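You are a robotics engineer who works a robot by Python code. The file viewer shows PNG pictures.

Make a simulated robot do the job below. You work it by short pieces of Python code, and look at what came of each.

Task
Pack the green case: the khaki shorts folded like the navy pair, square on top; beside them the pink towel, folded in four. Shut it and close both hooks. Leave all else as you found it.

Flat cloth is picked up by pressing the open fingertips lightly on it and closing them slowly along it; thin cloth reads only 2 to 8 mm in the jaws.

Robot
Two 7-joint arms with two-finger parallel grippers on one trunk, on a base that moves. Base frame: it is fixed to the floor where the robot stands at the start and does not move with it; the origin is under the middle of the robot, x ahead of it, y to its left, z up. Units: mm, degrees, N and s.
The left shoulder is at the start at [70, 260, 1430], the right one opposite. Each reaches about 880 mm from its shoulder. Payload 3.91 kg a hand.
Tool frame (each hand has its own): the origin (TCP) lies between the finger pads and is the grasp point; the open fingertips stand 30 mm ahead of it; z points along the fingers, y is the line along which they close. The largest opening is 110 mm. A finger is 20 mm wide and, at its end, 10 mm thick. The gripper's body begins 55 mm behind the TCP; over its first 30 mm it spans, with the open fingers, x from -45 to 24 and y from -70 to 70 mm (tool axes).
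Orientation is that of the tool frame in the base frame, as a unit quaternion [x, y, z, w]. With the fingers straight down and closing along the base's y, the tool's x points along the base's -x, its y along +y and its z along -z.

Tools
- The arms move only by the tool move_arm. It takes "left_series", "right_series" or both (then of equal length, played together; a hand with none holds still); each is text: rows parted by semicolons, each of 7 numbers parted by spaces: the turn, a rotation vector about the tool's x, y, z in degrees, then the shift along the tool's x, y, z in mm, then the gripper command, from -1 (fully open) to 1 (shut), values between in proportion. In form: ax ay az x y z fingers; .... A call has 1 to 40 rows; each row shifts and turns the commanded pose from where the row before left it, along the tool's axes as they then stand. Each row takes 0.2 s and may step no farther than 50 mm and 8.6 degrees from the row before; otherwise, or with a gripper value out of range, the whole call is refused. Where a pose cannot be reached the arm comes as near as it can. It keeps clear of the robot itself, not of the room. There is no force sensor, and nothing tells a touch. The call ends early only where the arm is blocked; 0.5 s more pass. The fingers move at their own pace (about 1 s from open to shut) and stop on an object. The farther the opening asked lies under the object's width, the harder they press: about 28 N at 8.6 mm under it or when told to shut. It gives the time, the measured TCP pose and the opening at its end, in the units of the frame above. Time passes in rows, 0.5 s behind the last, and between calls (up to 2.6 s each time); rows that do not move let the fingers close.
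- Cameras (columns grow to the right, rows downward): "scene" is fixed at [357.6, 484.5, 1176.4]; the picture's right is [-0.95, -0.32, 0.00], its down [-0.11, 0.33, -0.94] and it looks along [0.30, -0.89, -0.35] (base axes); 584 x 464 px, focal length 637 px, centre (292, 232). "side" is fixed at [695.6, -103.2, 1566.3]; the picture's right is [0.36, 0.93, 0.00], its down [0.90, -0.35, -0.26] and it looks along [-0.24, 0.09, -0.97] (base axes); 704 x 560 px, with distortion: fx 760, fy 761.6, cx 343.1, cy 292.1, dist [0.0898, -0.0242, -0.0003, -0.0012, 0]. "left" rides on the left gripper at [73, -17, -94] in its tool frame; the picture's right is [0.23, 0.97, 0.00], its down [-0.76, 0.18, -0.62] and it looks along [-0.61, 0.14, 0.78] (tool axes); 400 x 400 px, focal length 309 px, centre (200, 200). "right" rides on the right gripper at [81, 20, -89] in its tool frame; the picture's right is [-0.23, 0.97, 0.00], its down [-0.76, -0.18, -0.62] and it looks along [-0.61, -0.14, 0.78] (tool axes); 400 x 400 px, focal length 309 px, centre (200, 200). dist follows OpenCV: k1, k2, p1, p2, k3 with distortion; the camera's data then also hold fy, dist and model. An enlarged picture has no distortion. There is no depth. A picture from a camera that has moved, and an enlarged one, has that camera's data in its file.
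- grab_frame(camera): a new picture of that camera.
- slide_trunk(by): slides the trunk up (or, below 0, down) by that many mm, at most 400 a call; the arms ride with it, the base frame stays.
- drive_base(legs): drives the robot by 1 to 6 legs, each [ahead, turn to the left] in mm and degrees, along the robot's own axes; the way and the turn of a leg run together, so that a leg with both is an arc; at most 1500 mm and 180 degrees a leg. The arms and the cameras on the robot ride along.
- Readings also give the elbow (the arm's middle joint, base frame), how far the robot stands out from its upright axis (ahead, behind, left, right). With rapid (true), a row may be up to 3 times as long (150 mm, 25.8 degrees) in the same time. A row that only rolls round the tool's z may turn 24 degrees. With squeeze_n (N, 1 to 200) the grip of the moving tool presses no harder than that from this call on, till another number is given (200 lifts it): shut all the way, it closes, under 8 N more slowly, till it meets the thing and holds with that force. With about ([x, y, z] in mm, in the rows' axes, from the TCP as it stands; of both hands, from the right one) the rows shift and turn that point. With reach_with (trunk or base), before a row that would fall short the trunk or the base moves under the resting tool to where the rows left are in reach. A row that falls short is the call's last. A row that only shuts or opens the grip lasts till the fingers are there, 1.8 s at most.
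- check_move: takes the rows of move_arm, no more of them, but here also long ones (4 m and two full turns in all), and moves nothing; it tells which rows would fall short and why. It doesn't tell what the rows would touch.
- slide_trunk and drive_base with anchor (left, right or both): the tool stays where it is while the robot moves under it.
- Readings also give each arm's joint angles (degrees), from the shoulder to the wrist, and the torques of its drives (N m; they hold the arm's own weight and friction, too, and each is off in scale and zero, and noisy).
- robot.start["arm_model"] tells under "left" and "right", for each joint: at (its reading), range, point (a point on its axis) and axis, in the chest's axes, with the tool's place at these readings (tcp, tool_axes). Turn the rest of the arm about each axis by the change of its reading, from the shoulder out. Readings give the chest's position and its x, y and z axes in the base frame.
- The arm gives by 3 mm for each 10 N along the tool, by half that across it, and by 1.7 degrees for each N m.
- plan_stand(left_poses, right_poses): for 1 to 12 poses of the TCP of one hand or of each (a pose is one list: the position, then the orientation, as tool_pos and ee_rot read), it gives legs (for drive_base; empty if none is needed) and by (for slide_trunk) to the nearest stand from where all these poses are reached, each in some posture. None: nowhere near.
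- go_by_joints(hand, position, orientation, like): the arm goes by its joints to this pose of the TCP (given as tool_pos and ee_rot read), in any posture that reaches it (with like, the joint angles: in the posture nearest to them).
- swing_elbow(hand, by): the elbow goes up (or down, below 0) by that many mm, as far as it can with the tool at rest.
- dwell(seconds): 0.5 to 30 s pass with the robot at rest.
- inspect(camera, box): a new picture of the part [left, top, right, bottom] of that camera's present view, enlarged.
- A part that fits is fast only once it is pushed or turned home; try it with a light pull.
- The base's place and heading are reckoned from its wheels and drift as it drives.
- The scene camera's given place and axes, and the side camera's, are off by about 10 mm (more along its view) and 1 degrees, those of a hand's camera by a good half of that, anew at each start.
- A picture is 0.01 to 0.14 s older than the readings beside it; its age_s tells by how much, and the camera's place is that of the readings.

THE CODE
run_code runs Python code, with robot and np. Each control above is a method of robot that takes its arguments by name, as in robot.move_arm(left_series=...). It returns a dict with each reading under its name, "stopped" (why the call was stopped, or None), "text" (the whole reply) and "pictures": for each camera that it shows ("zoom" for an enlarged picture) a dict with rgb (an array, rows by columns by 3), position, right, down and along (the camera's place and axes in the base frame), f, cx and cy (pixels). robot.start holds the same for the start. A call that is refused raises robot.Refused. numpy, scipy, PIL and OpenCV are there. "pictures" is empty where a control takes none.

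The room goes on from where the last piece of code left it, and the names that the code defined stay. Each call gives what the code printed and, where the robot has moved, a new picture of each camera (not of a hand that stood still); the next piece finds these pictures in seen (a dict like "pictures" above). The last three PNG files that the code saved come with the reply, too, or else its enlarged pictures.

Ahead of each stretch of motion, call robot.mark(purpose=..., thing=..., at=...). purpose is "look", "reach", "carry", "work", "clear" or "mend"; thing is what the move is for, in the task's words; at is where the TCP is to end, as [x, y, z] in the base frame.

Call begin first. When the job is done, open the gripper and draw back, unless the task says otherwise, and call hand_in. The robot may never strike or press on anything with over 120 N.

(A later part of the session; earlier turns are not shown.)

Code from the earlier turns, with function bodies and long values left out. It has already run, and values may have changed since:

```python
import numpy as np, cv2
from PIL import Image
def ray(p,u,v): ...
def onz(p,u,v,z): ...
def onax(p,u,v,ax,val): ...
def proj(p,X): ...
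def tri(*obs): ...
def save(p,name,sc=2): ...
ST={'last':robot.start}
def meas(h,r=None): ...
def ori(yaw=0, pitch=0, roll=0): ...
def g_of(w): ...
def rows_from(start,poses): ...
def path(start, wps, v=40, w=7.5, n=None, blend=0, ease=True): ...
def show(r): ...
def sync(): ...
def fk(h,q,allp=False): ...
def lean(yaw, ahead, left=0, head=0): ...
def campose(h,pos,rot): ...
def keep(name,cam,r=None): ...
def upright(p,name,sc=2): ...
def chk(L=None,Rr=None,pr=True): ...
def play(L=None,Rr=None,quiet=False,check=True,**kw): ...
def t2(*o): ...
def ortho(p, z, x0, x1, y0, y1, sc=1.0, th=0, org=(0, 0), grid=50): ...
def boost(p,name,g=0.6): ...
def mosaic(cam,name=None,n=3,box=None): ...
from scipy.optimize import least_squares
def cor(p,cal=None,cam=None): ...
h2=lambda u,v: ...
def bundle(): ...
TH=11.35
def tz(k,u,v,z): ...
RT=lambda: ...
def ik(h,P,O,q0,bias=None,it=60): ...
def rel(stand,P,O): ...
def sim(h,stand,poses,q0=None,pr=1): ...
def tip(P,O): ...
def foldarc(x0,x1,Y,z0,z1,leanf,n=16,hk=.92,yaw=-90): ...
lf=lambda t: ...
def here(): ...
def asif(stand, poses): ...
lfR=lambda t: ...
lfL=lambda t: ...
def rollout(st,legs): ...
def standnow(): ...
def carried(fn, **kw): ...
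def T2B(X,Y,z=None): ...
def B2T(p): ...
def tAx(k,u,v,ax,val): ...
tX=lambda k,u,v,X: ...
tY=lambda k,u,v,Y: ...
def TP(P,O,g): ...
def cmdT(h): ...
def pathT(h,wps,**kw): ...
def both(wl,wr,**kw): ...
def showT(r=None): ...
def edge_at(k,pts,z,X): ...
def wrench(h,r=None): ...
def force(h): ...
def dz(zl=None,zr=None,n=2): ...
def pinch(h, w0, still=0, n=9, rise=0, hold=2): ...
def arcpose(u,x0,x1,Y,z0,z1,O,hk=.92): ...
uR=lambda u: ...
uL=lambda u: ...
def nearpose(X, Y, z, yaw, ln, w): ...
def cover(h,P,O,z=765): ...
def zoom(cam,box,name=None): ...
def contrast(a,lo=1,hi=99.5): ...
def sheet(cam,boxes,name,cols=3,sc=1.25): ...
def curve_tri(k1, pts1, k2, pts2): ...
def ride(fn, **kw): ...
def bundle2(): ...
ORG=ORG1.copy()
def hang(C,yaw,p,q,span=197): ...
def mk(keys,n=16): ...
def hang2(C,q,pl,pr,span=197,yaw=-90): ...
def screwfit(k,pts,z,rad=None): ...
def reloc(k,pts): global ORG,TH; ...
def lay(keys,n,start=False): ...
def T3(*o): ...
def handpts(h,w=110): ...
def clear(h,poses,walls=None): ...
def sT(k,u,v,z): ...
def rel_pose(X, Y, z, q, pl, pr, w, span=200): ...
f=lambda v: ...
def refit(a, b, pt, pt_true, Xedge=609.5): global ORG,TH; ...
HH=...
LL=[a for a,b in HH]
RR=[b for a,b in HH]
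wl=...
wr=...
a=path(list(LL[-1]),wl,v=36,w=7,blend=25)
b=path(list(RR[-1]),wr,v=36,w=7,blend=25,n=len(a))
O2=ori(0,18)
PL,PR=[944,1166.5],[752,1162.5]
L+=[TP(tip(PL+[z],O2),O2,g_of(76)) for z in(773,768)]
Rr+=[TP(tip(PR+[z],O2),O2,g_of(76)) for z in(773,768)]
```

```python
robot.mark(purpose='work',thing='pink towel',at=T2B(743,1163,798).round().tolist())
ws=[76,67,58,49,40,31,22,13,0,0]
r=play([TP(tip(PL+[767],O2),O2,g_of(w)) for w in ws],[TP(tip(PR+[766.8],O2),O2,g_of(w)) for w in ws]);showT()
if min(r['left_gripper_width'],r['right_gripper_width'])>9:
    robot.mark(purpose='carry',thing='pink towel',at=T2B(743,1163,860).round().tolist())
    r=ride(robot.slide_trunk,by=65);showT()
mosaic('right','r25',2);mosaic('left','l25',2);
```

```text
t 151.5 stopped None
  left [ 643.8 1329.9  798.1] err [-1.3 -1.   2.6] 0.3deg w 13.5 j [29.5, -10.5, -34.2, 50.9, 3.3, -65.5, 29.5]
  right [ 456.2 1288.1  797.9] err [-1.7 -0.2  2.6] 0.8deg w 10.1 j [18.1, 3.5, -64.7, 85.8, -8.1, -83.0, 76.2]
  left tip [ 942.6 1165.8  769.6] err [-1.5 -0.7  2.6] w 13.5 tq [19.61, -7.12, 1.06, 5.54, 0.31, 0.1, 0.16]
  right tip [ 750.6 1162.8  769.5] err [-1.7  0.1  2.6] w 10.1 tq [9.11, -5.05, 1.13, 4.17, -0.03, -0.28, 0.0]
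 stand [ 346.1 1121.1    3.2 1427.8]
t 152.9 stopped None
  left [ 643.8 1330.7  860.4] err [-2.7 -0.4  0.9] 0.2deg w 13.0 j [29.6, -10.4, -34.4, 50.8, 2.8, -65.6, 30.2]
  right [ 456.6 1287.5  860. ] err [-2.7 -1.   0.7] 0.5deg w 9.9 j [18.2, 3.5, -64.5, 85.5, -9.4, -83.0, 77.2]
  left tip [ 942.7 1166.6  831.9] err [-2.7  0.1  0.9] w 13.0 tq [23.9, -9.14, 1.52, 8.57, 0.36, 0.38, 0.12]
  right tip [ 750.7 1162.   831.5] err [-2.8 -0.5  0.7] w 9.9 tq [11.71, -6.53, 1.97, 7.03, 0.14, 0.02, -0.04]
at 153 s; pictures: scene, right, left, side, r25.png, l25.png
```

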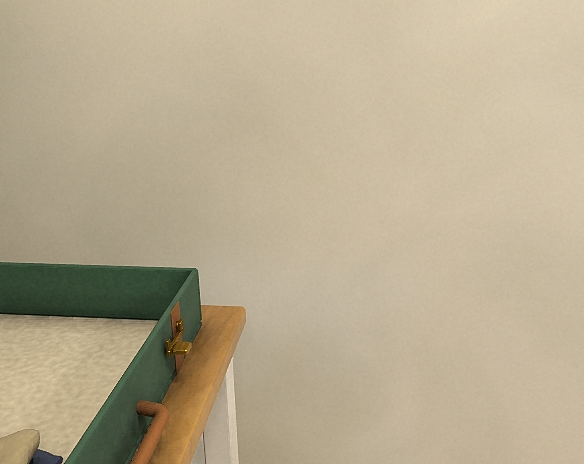

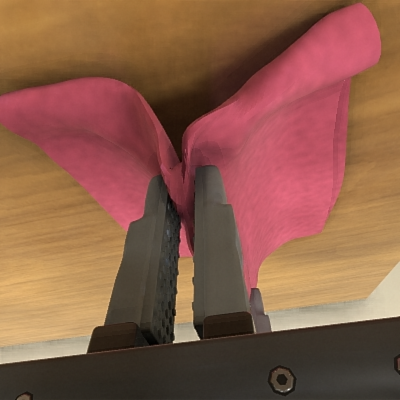

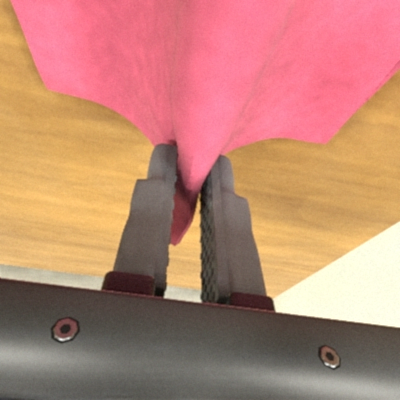

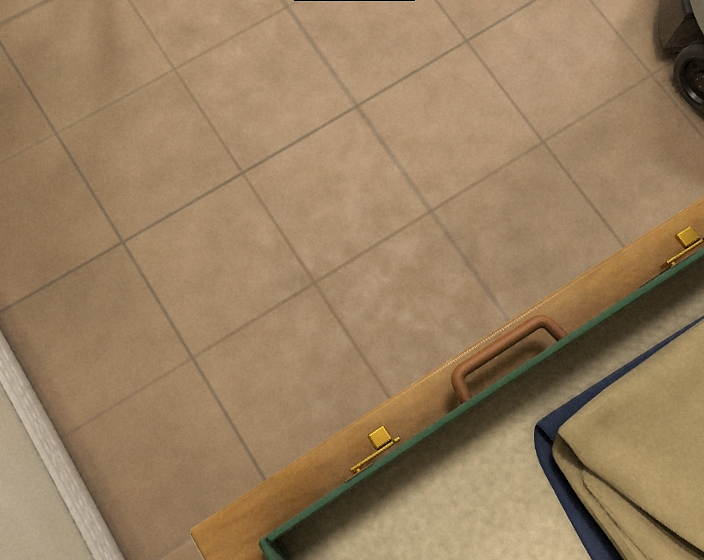

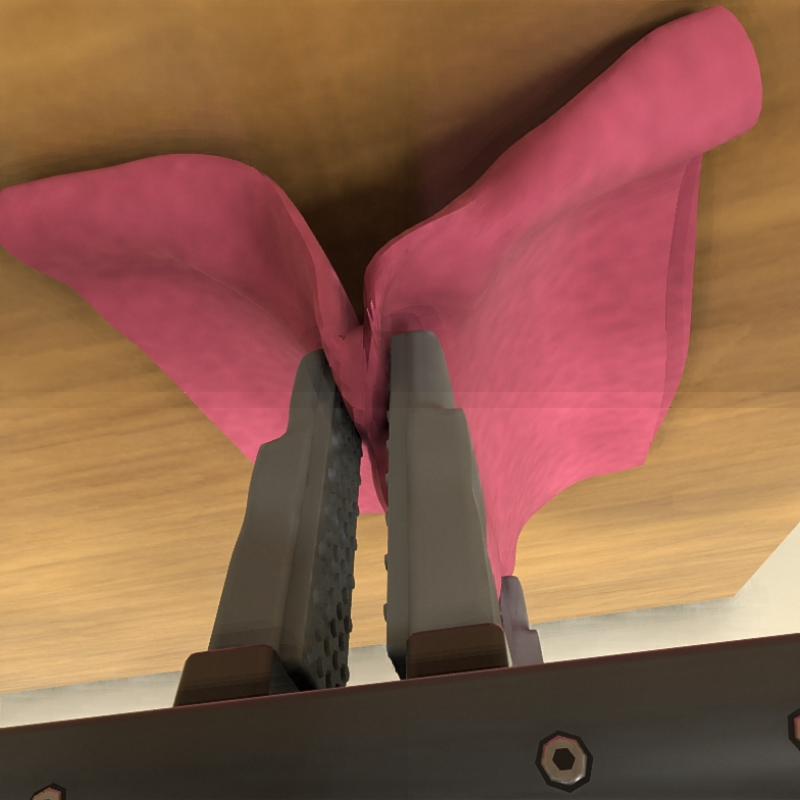

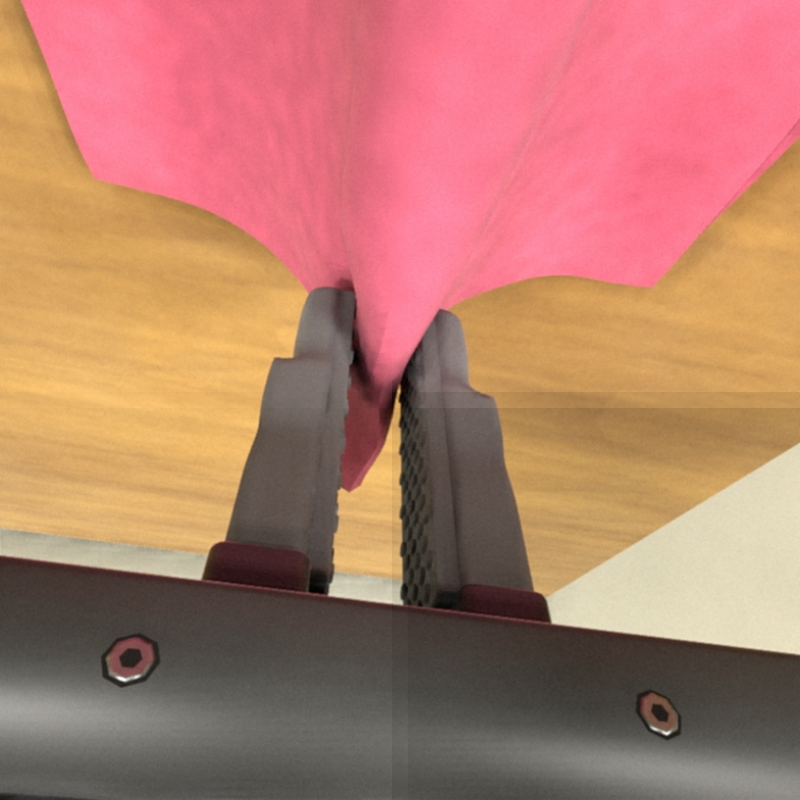

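```python
def layT(keys,n,frame=TP):
    a,b=lay(keys,n);return b,a   # along X the left hand is the far one
Pl,Ol,_=cmdT('left');Pr,Or,_=cmdT('right');tl=Pl+Ol.apply([0,0,30]);tr=Pr+Or.apply([0,0,30]);C=(tl+tr)/2;sp=np.linalg.norm(tl-tr);yw=np.degrees(np.arctan2(tl[1]-tr[1],tl[0]-tr[0]));print(C,sp,yw)
S4=(345,-135,0,1428)
for pe in(20,24,28):
    LL,RR=layT([[*C,0,18,18,sp,yw],[C[0]+4,C[1]-3,900,0,18,18,sp,yw],[875,1090,992,0,pe,pe,sp,3]],9)
    DD=[hang2([851,Y,z],q,p,p,sp,0) for Y,z,q,p in[(-275,960,0,pe),(-277,910,0,20),(-255,875,-5,18),(-200,830,-14,18),(-152,792,-20,18)]]
    print(pe);ok=chk(LL+asif(S4,[b for a,b in DD]),RR+asif(S4,[a for a,b in DD]))
    if ok: break
print(clear('left',[TP(*b) for a,b in DD]),clear('right',[TP(*a) for a,b in DD]))
sim('right',S4,[a for a,b in DD],ST['last']['right_joint angles']);sim('left',S4,[b for a,b in DD],ST['last']['left_joint angles']);
```

```text
[ 849.4 1164.4  830.9] 192.04176629056502 1.193489423982035
20
left hand would fall short: row 10, 11, 12 (row 10: the arm would meet the robot's body; short by 22.0 mm and 0.0 degrees; another posture of the arm reaches the last pose; with reach_with the robot looks for a place from which the rows are in reach)
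24
left hand would fall short: row 10, 11, 12 (row 10: the arm would meet the robot's body; short by 11.0 mm and 0.0 degrees; another posture of the arm reaches the last pose; with reach_with the robot looks for a place from which the rows are in reach)
28
left hand would fall short: row 11, 12 (row 11: the arm would meet the robot's body; short by 49.0 mm and 8.0 degrees; another posture of the arm reaches the last pose; with reach_with the robot looks for a place from which the rows are in reach)
57.9 7.0
r [ 741. -275.  986.] e0 [  6.  22. -45. 124. -10. -94.  59.] elbow [ 476. -518. 1074.]
r [ 745. -277.  938.] e0 [  0.  14. -35. 115.  -5. -91.  42.] elbow [ 444. -470. 1057.]
r [ 746. -253.  903.] e0 [  8.  16. -48. 106.  -6. -91.  54.] elbow [ 488. -475. 1064.]
r [ 746. -193.  858.] e0 [ 20.   9. -68.  88.  -4. -93.  68.] elbow [ 555. -428. 1077.]
r [ 746. -142.  819.] e0 [ 24.  -2. -76.  68.  -3. -90.  72.] elbow [ 576. -354. 1087.]
l [ 933. -275.  986.] e0 [ 41. -20. -55.  51.   3. -75.  55.] elbow [ 653.  -30. 1177.]
l [ 937. -277.  938.] e62 [ 46. -23. -48.  28.  -8. -64.  60.] elbow [ 674.  -44. 1208.]
l [ 938. -253.  903.] e0 [ 44. -23. -44.  27. -12. -57.  61.] elbow [ 669.  -42. 1200.]
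l [ 938. -193.  858.] e0 [ 38. -12. -40.  37. -20. -48.  63.] elbow [ 656.   26. 1152.]
l [ 938. -142.  819.] e0 [ 36.  -7. -37.  33. -24. -36.  61.] elbow [ 654.   61. 1140.]
at 153 s; pictures: scene, side
```

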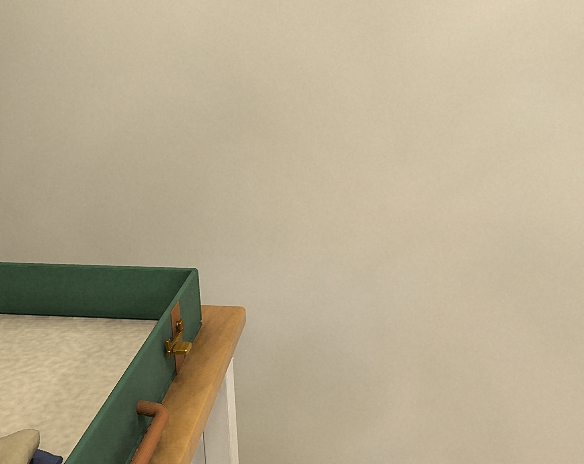

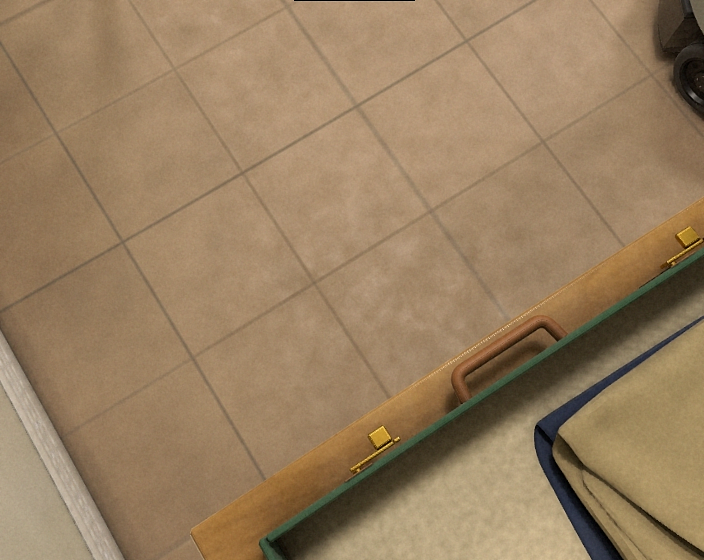

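```python
S4=(350,-110,-16,1428)
for pe in(19,22,26):
    LL,RR=layT([[*C,0,18,18,sp,yw],[C[0]+4,C[1]-3,900,0,18,18,sp,yw+2],[870,1140,992,0,pe,pe,sp,19]],9)
    DD=[hang2([851,Y,z],q,p,p,sp,0) for Y,z,q,p in[(-275,960,0,pe),(-277,910,0,19),(-255,875,-5,17),(-200,830,-14,16),(-152,792,-18,14)]]
    print(pe);ok=chk(LL+asif(S4,[b for a,b in DD]),RR+asif(S4,[a for a,b in DD]))
    if ok: break
print(clear('left',[TP(*b) for a,b in DD]),clear('right',[TP(*a) for a,b in DD]))
if ok:
    robot.mark(purpose='carry',thing='pink towel',at=RR[-1][0].round().tolist())
    r=play(LL,RR);showT();mosaic('right','r26',2);mosaic('left','l26',2)
```

```text
19
right hand would fall short: row 14 (row 14: the arm would meet the robot's body; short by 18.0 mm and 1.0 degrees; no clear posture reaches the last pose from here; it does with the tool turned by [12.0, 8.0, 3.0] degrees about the base axes; with reach_with the robot looks for a place from which the rows are in reach)
22
right hand would fall short: row 14 (row 14: the arm would meet the robot's body; short by 18.0 mm and 1.0 degrees; no clear posture reaches the last pose from here; it does with the tool turned by [12.0, 8.0, 3.0] degrees about the base axes; with reach_with the robot looks for a place from which the rows are in reach)
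26
right hand would fall short: row 14 (row 14: the arm would meet the robot's body; short by 18.0 mm and 1.0 degrees; no clear posture reaches the last pose from here; it does with the tool turned by [12.0, 8.0, 3.0] degrees about the base axes; with reach_with the robot looks for a place from which the rows are in reach)
58.0 14.2
at 153 s; pictures: scene, side
```

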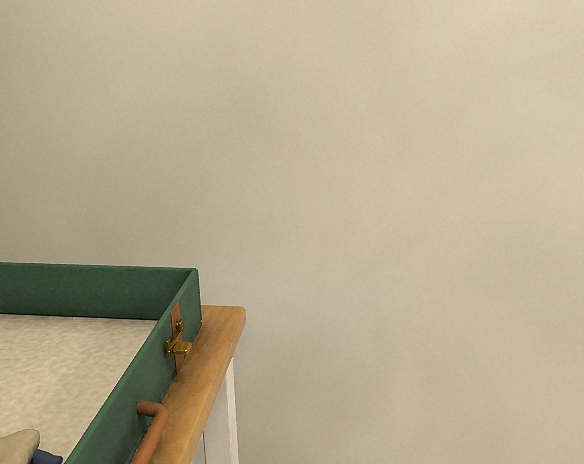

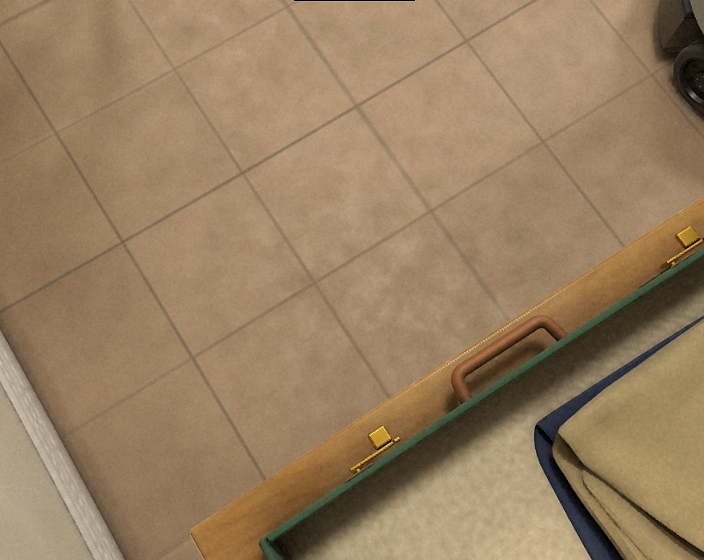

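```python
ok=False
for S4,qe in[((350,-70,-20,1428),-14),((350,-90,-16,1428),-12),((350,-70,-20,1428),-8),((350,-110,-16,1428),-6)]:
    pe=19
    LL,RR=layT([[*C,0,18,18,sp,yw],[C[0]+4,C[1]-3,900,0,18,18,sp,yw+2],[870,1135,992,0,pe,pe,sp,3-S4[2]]],9)
    DD=[hang2([851,Y,z],q,p,p,sp,0) for Y,z,q,p in[(-275,960,0,pe),(-277,910,0,19),(-255,875,qe*.3,17),(-200,830,qe*.7,16),(-152,792,qe,15),(-125,830,qe*.6,15)]]
    print(S4,qe);ok=chk(LL+asif(S4,[b for a,b in DD]),RR+asif(S4,[a for a,b in DD]))
    if ok: break
if ok:
    robot.mark(purpose='carry',thing='pink towel',at=RR[-1][0].round().tolist())
    r=play(LL,RR);showT();mosaic('right','r26',2);mosaic('left','l26',2)
```

```text
(350, -70, -20, 1428) -14
every row is in reach
t 155.9 stopped None
  left [ 656.2 1335.5 1021.3] err [-2.8 -0.7  0.9] 0.4deg w 12.2 j [36.5, -8.2, -42.9, 73.1, 16.8, -96.7, 43.9]
  right [ 498.1 1226.5 1021.7] err [-2.9 -0.5  1.3] 0.8deg w 9.6 j [5.0, -4.9, -27.2, 117.1, -17.7, -105.4, 25.5]
  left tip [ 955.6 1172.6  993. ] err [-2.9 -0.1  0.9] w 12.2 tq [25.57, -8.36, 2.29, 7.85, 0.35, 0.35, 0.09]
  right tip [ 778.9 1097.6  993.4] err [-2.9  0.1  1.3] w 9.6 tq [9.6, -6.35, 0.2, 6.6, -0.11, 0.33, -0.06]
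at 157 s; pictures: scene, right, left, side, r26.png, l26.png
```

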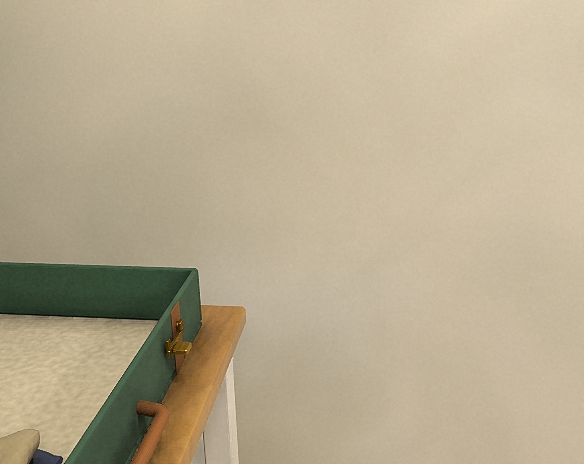

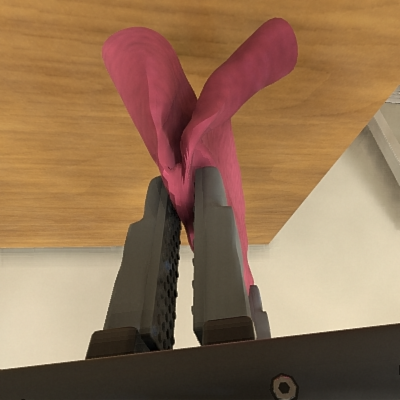

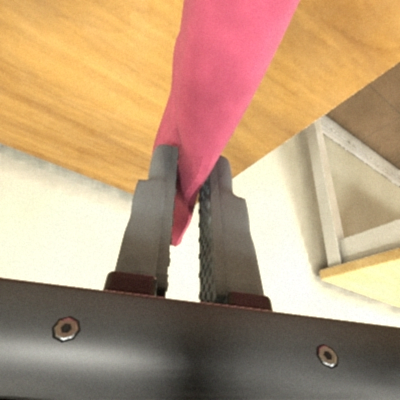

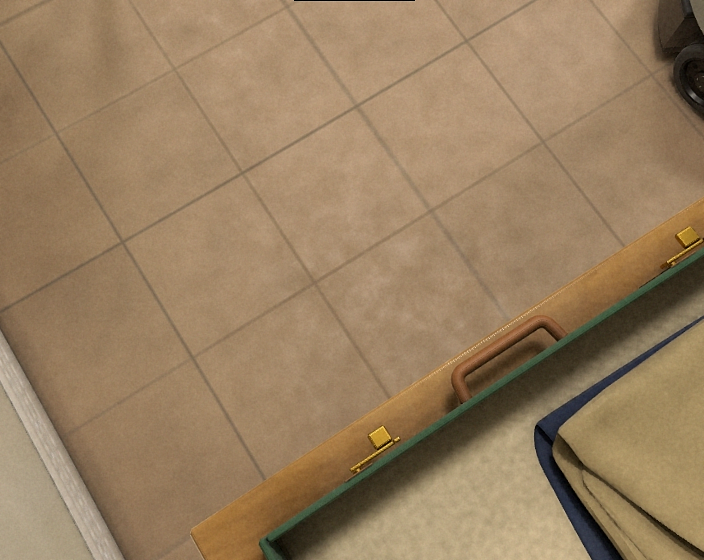

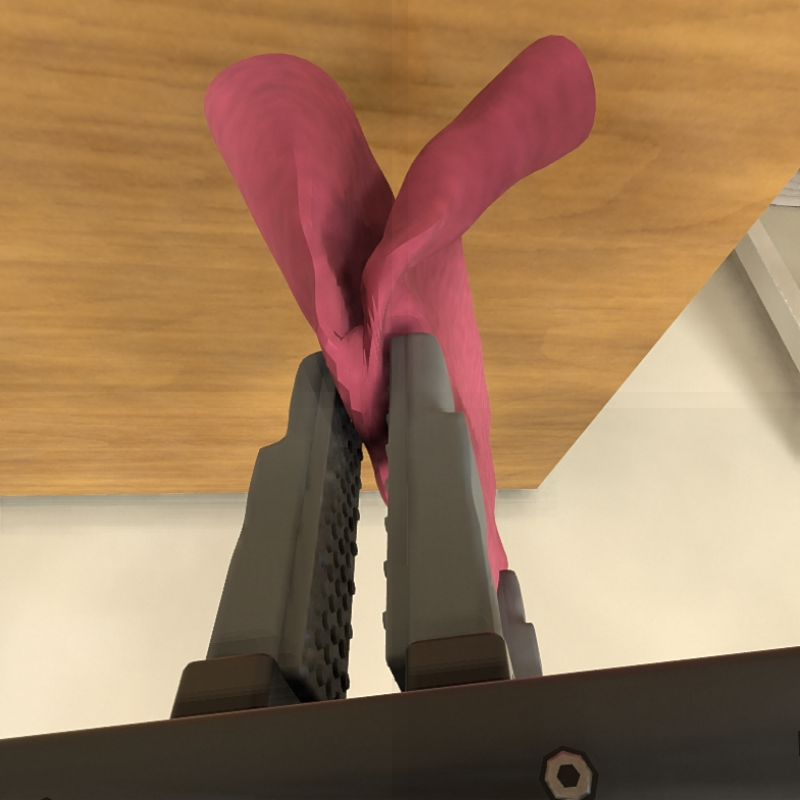

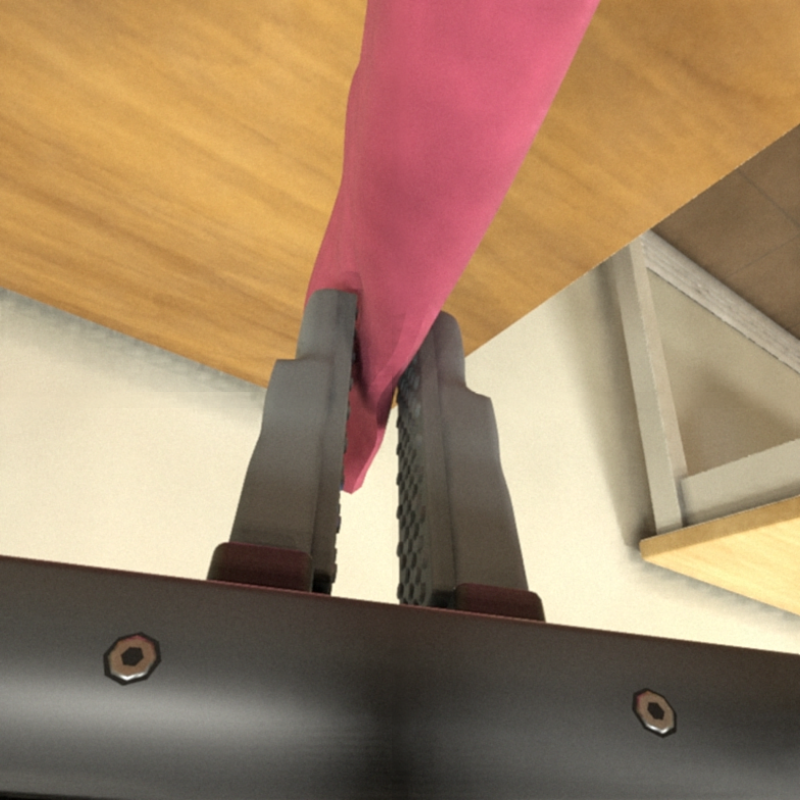

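```python
st=standnow()[:3];S4=(345,-80,-20)
f=lambda v:[[0,v[0]],[v[1],0],[290,S4[2]-st[2]-v[0]]]
v=least_squares(lambda v:rollout(st,f(v))[-1,:2]-S4[:2],[-100,1000]).x;legs=[[round(float(a),1),round(float(b),1)] for a,b in f(v)];print(legs,ST['last']['stands out'])
ro=rollout(st,legs);hh=np.radians(ro[:,2]);print('least Y of the hands',(ro[:,1]+670*np.sin(hh)).min(),'least X of the base',ro[:,0].min())
robot.mark(purpose='carry',thing='pink towel',at=T2B(735,-270,1020).round().tolist())
r=ride(robot.drive_base,legs=legs);showT();mosaic('right','r27',2);mosaic('left','l27',2);mosaic('side','s27',2);
```

```text
[[0.0, -101.3], [981.2, 0.0], [290.0, 78.1]] [630.0, 280.0, 320.0, 320.0]
least Y of the hands -582.9315519008825 least X of the base 205.0322543990667
 stand [ 347.2  -87.7  -19.  1427.8]
t 169.8 stopped None
  left [ 921.2  -79.6 1021.8] err [-2.9 -0.2  1.4] 0.5deg w 8.3 j [36.6, -8.4, -42.7, 72.8, 16.8, -97.0, 43.9]
  right [ 733.3 -120.1 1021.4] err [-3.3  0.8  1. ] 0.5deg w 8.6 j [5.2, -4.6, -27.8, 117.1, -17.9, -105.4, 25.9]
  left tip [ 930.6 -270.5  993.4] err [-2.9  0.4  1.4] w 8.3 tq [26.29, -8.18, 2.39, 8.13, 0.52, 0.53, 0.25]
  right tip [ 738.6 -272.6  993.1] err [-3.1  1.4  1. ] w 8.6 tq [10.05, -6.09, -0.54, 5.86, -0.24, -0.12, -0.17]
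at 173 s; pictures: scene, right, left, side, r27.png, l27.png, s27.png
```

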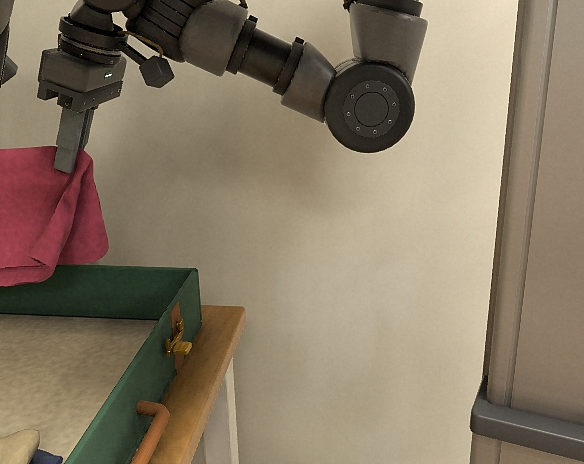

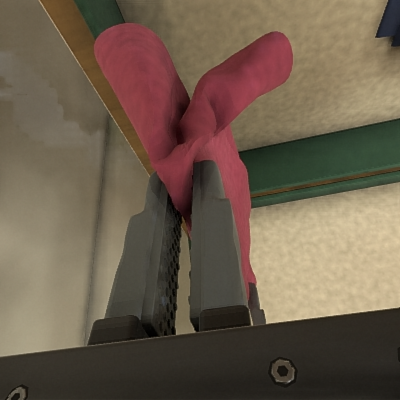

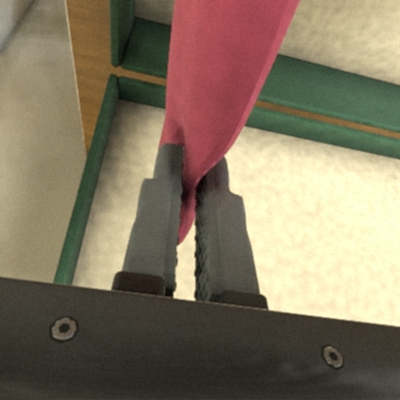

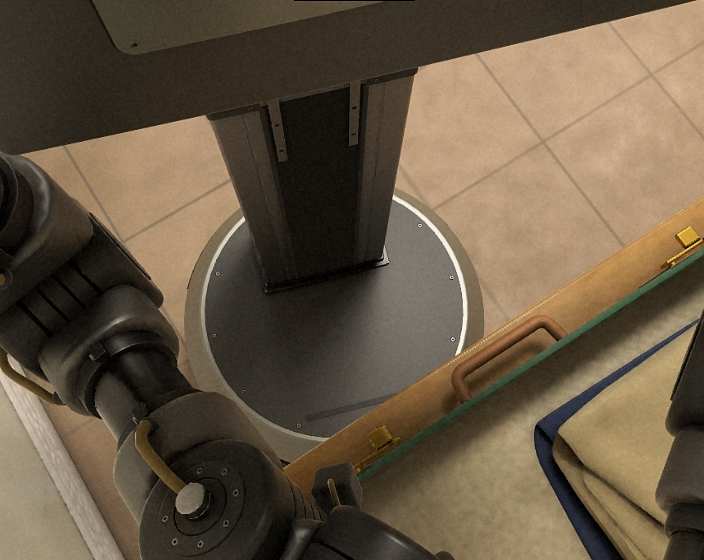

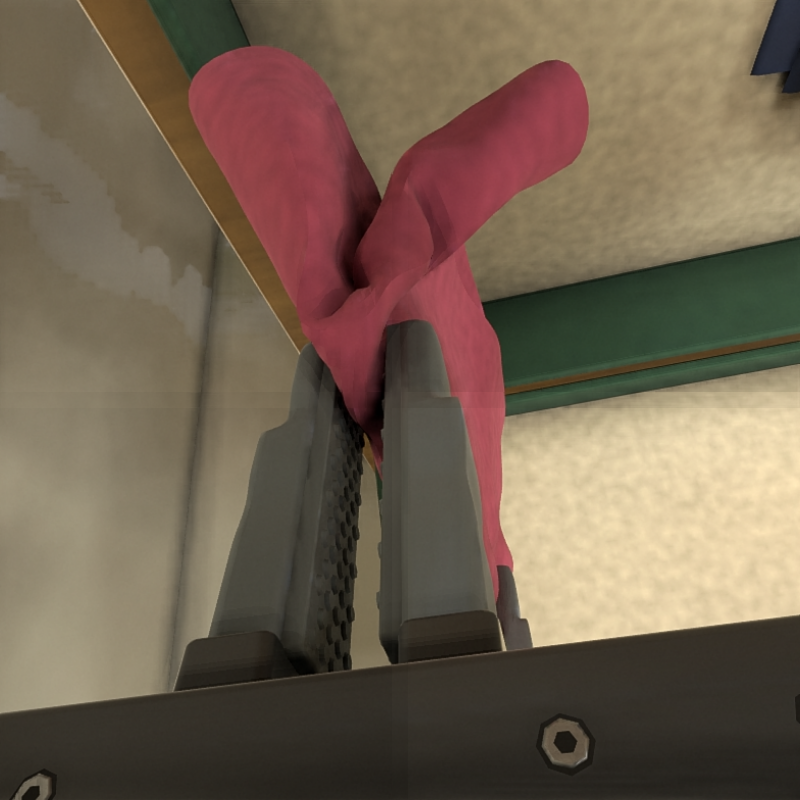

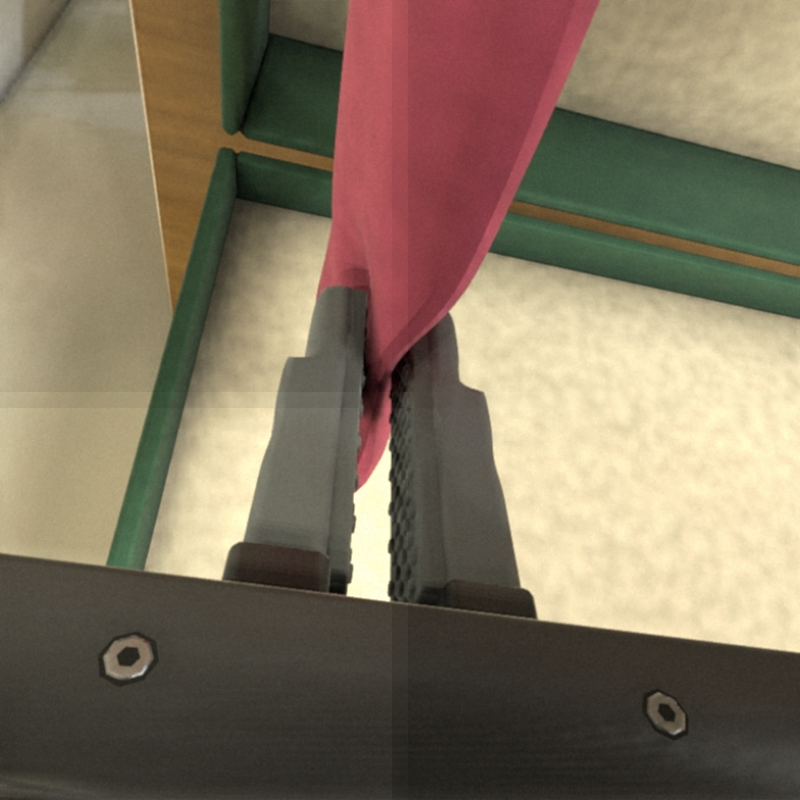

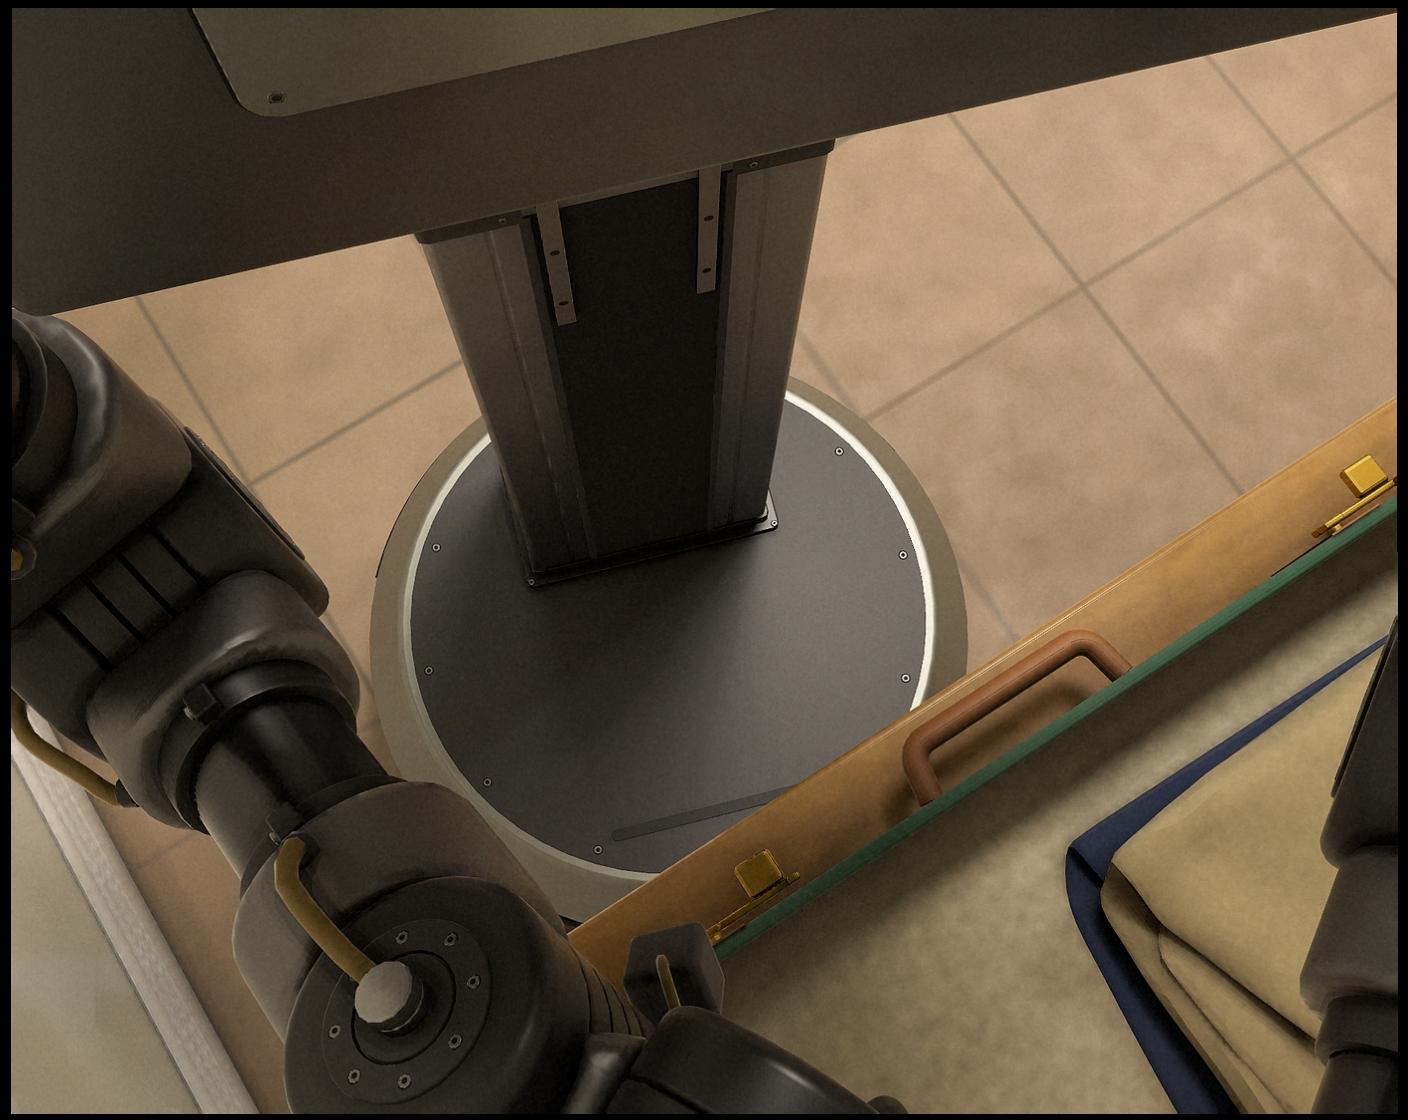

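```python
reloc('s27',[(839,451),(903,554),(906,678),(436,547),(429,671),(487,782),(598,849)]);showT()
print('navy hem',tz('r27',752,75,772),'case back right',tz('l27',228,135,840),tz('l27',268,35,769),'back wall',tz('l27',799,258,840))
sheet('scene',[[0,120,170,320]],'s1',1,1.8)
sheet('right',[[90,10,300,220],[170,110,270,290]],'s2',2,1.8)
```

```text
true stand [385.9 -86.3] -18.2 fit 0.4 reckoned [ 347.2  -87.7  -19.  1427.8]
  left tip [ 971.7 -260.8  993.4] err [-2.9  0.4  1.4] w 8.3 tq [26.29, -8.18, 2.39, 8.13, 0.52, 0.53, 0.25]
  right tip [ 779.8 -265.6  993.1] err [-3.1  1.4  1. ] w 8.6 tq [10.05, -6.09, -0.54, 5.86, -0.24, -0.12, -0.17]
navy hem [889.8 -75.6 772. ] case back right [1046.5 -327.4  840. ] [1037.9 -322.4  769. ] back wall [1039.7  -40.4  840. ]
at 173 s; pictures: s1.png, s2.png
```

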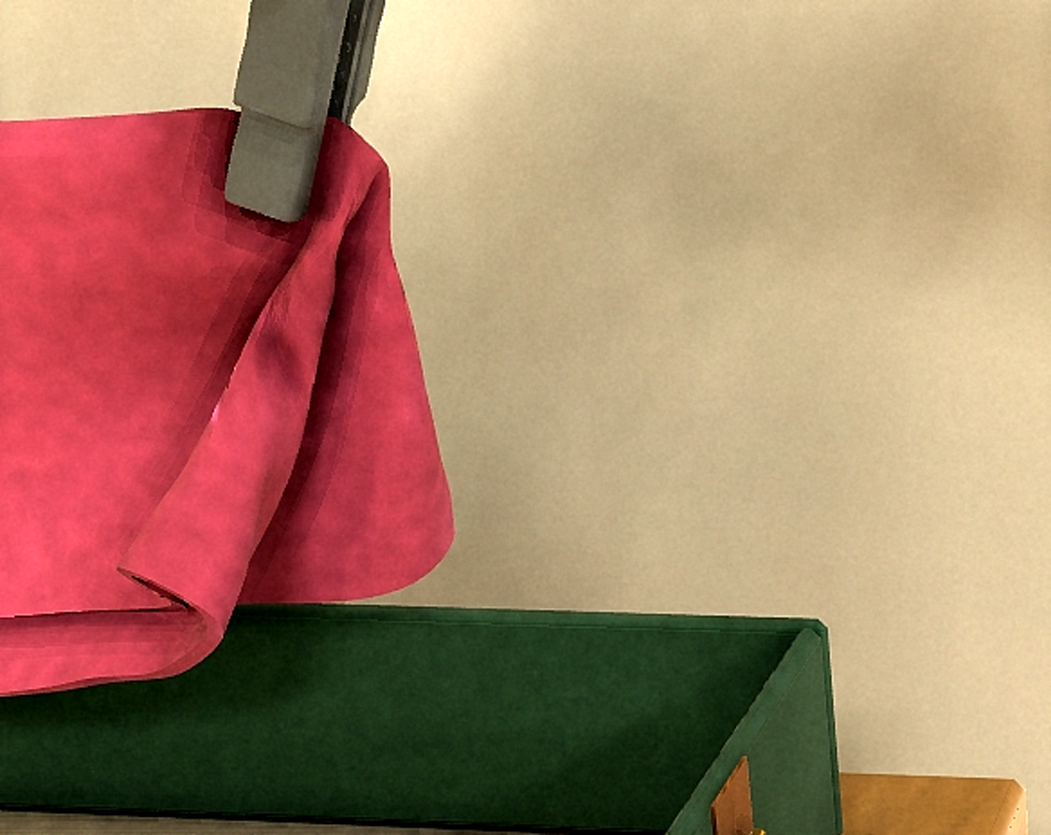

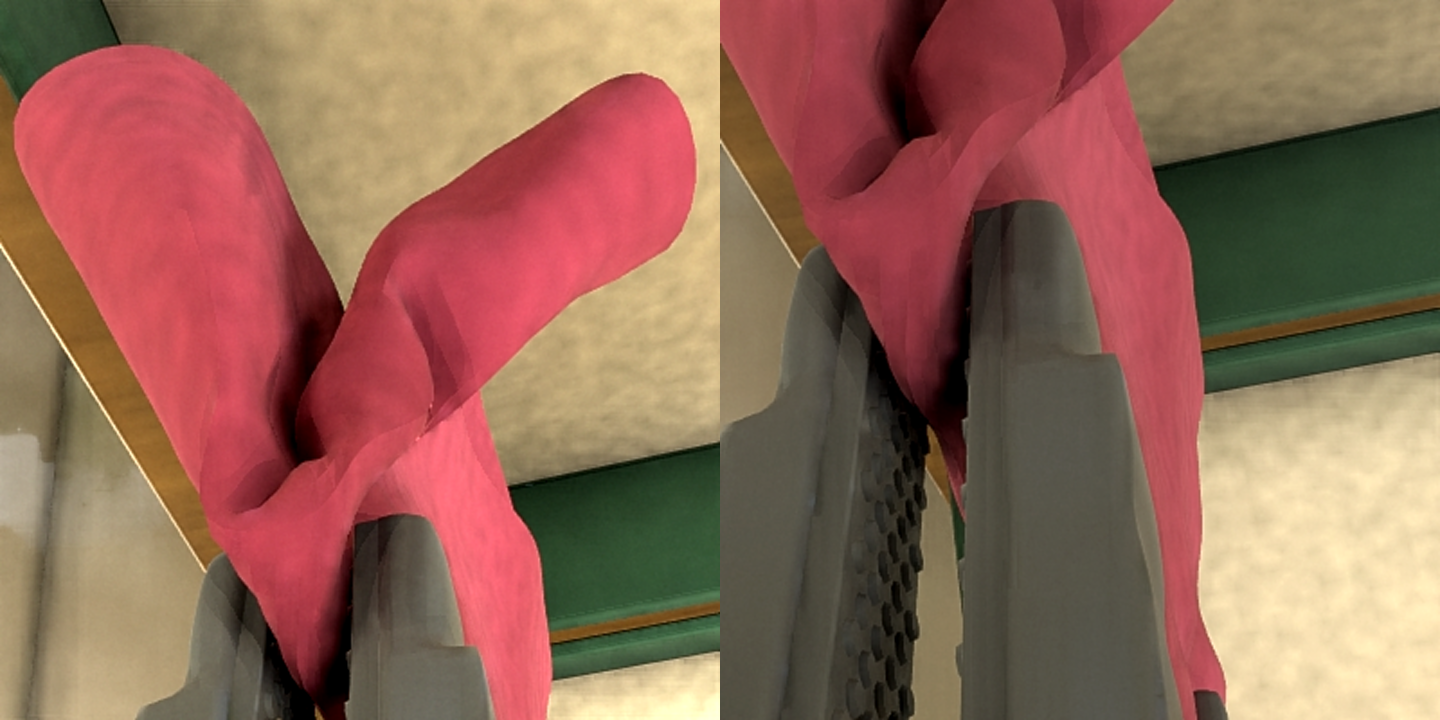

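```python
def state2():
    Pl,Ol,_=cmdT('left');Pr,Or,_=cmdT('right');tl=Pl+Ol.apply([0,0,30]);tr=Pr+Or.apply([0,0,30])
    return (tl+tr)/2,np.linalg.norm(tl-tr),np.degrees(np.arctan2(tl[1]-tr[1],tl[0]-tr[0]))
C,sp,yw=state2();print(C,sp,yw)
for pn,pf in[(0,12),(2,12),(5,14),(8,16)]:
    LL,RR=layT([[*C,0,19,19,sp,yw],[850,-190,965,0,(19+pn)/2+2,(19+pf)/2+1,sp+1,0.5],[838,-140,928,0,pn,pf,sp+2,0]],9)
    print(pn,pf);ok=chk(LL,RR)
    if ok: break
print(clear('left',LL),clear('right',RR))
robot.mark(purpose='carry',thing='pink towel',at=T2B(760,-240,820).round().tolist())
if ok:
    r=play(LL,RR);showT();mosaic('right','r28',2);sheet('scene',[[0,180,200,464]],'s1',1,1.8)
```

```text
[ 878.7 -264.2  992. ] 192.04176629056496 1.6508592548639198
0 12
right hand would fall short: row 9 (row 9: the arm would meet the robot's body; short by 9.0 mm and 2.0 degrees; the last pose is in reach with the trunk moved by -250.0 mm; with reach_with the robot looks for a place from which the rows are in reach)
2 12
every row is in reach
125.4 108.1
t 176.1 stopped None
  left [861.3  32.7 959.6] err [-4.5 -0.5  2.3] 0.2deg w 8.3 j [20.5, 1.2, -32.7, 90.1, 16.2, -99.7, 33.8]
  right [677.7  -0.9 958.8] err [-2.6  1.3  0.8] 0.6deg w 8.6 j [15.8, -6.5, -62.4, 96.1, 28.7, -109.8, 17.4]
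  left tip [ 930.5 -139.6  930.2] err [-4.5  0.3  2.3] w 8.3 tq [21.63, -3.42, 2.3, 8.37, 0.35, 0.58, 0.22]
  right tip [ 738.9 -138.2  928.8] err [-2.3  1.8  0.8] w 8.6 tq [10.62, -9.64, 0.73, 6.4, -0.17, -0.69, -0.08]
at 178 s; pictures: scene, right, left, side, r28.png, s1.png
```

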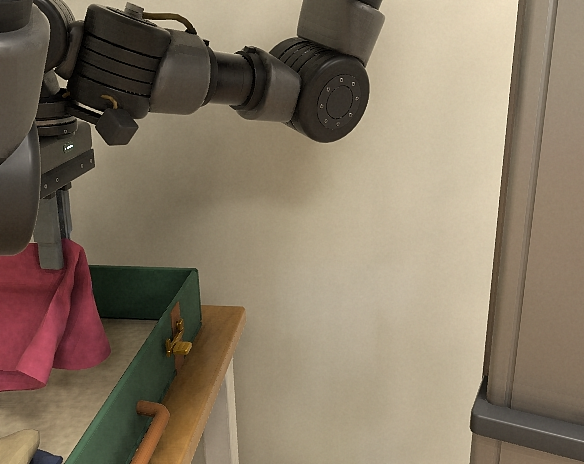

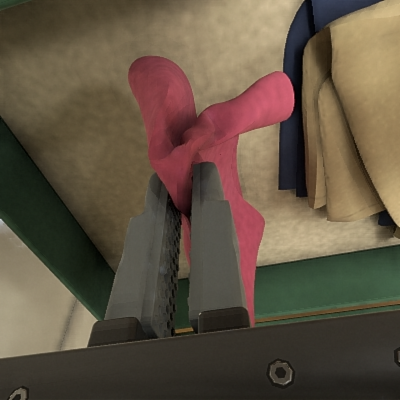

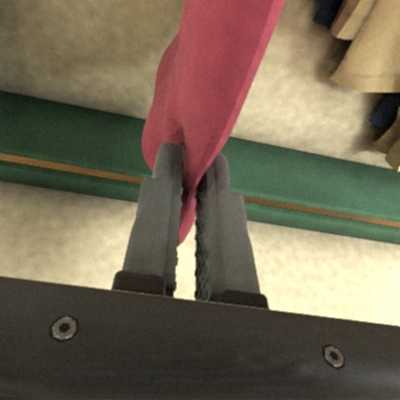

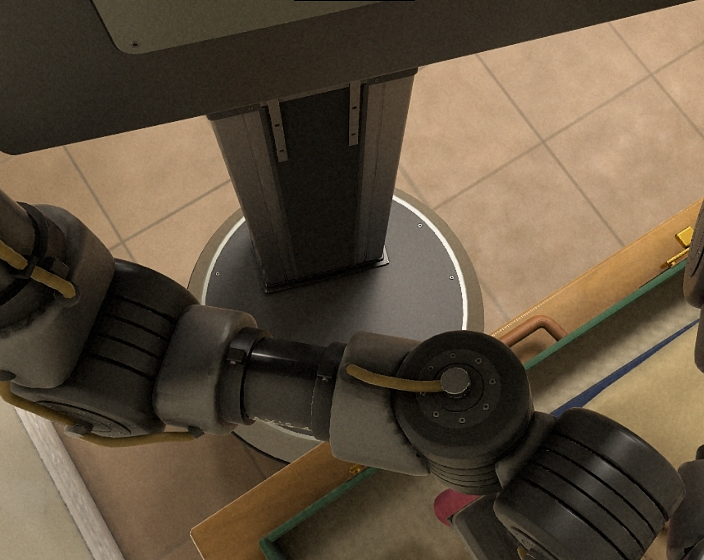

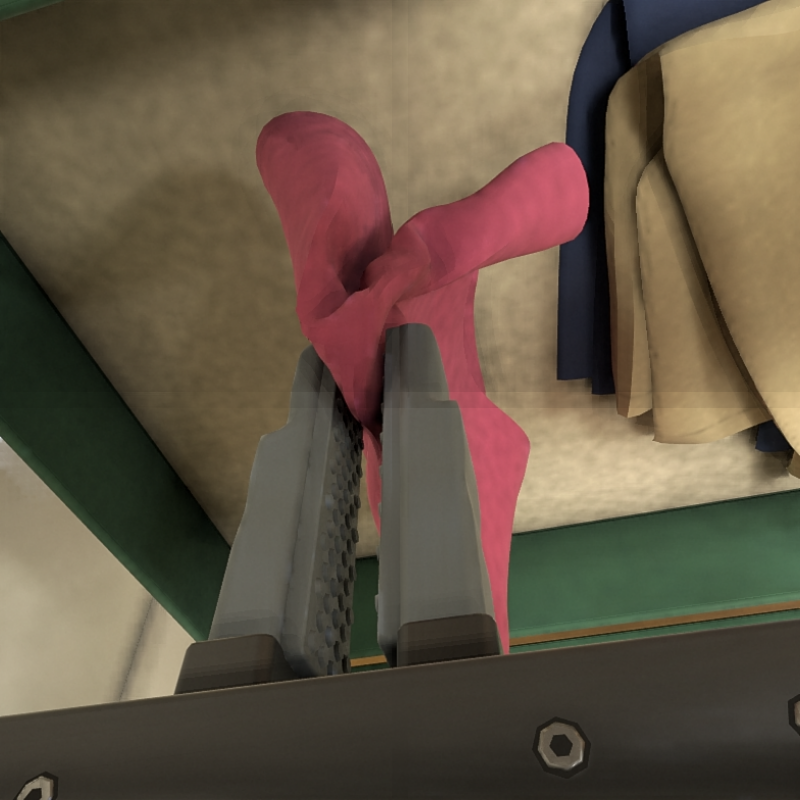

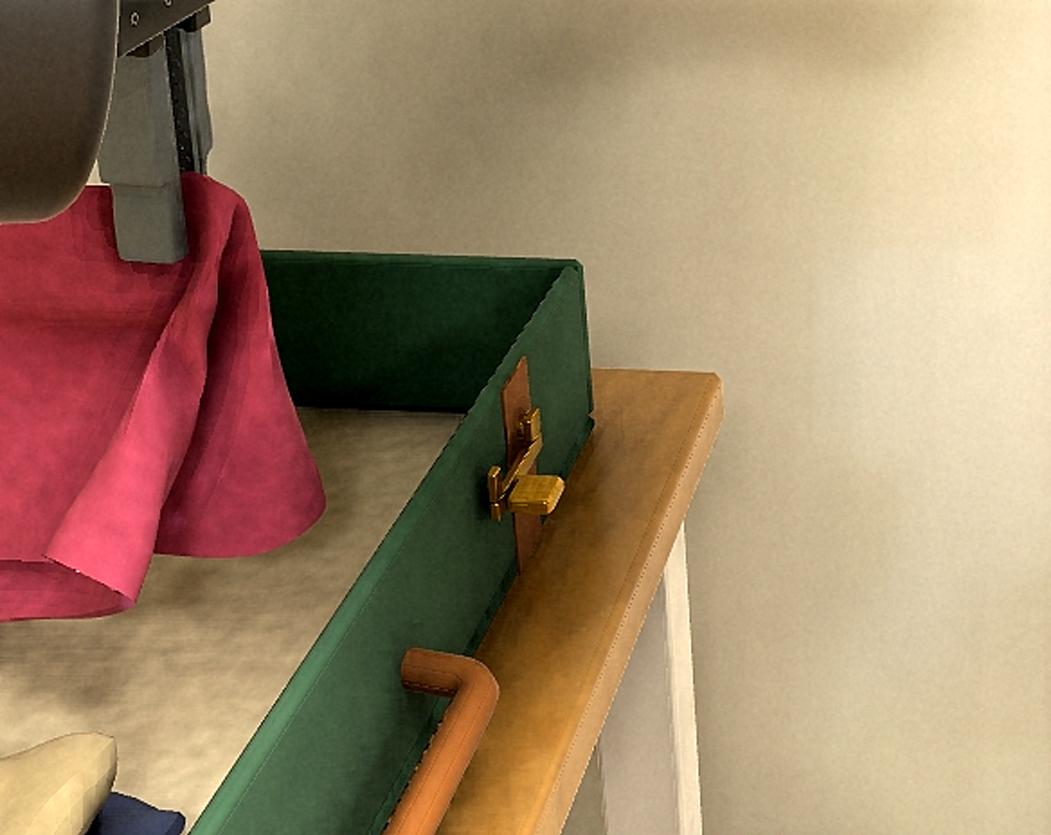

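```python
LL,RR=layT([[838,-140,928,0,2,12,sp+2,0],[847,-142,906,0,3,12,sp+2,0],[858,-158,891,2,4,12,sp+2,0],[858,-205,846,7,5,12,sp+2,0],[857,-249,800,11,6,13,sp+2,0]],11)
print(clear('left',LL),clear('right',RR))
r=play(LL,RR);showT();mosaic('right','r29',2);mosaic('left','l29',2);sheet('scene',[[0,240,200,464]],'s1',1,1.8)
```

```text
21.1 25.7
left hand would fall short: row 10, 11 (row 10: the arm is stretched; short by 10.0 mm and 1.0 degrees; the last pose is in reach with the trunk moved by -150.0 mm; with reach_with the robot looks for a place from which the rows are in reach)
right hand would fall short: row 2, 7, 9 (row 2: the arm would meet the robot's body; short by 5.0 mm and 0.0 degrees; another posture of the arm reaches the last pose; with reach_with the robot looks for a place from which the rows are in reach)
Traceback (most recent call last):
  File "code78", line 4, in <module>
    r=play(LL,RR);showT();mosaic('right','r29',2);mosaic('left','l29',2);sheet('scene',[[0,240,200,464]],'s1',1,1.8)
  File "code8", line 15, in play
    if check and not chk(l,rr,False): raise RuntimeError('not in reach; nothing moved')
                                      ^^^^^^^^^^^^^^^^^^^^^^^^^^^^^^^^^^^^^^^^^^^^^^^^^
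RuntimeError: not in reach; nothing moved
at 178 s; pictures: scene, side
```

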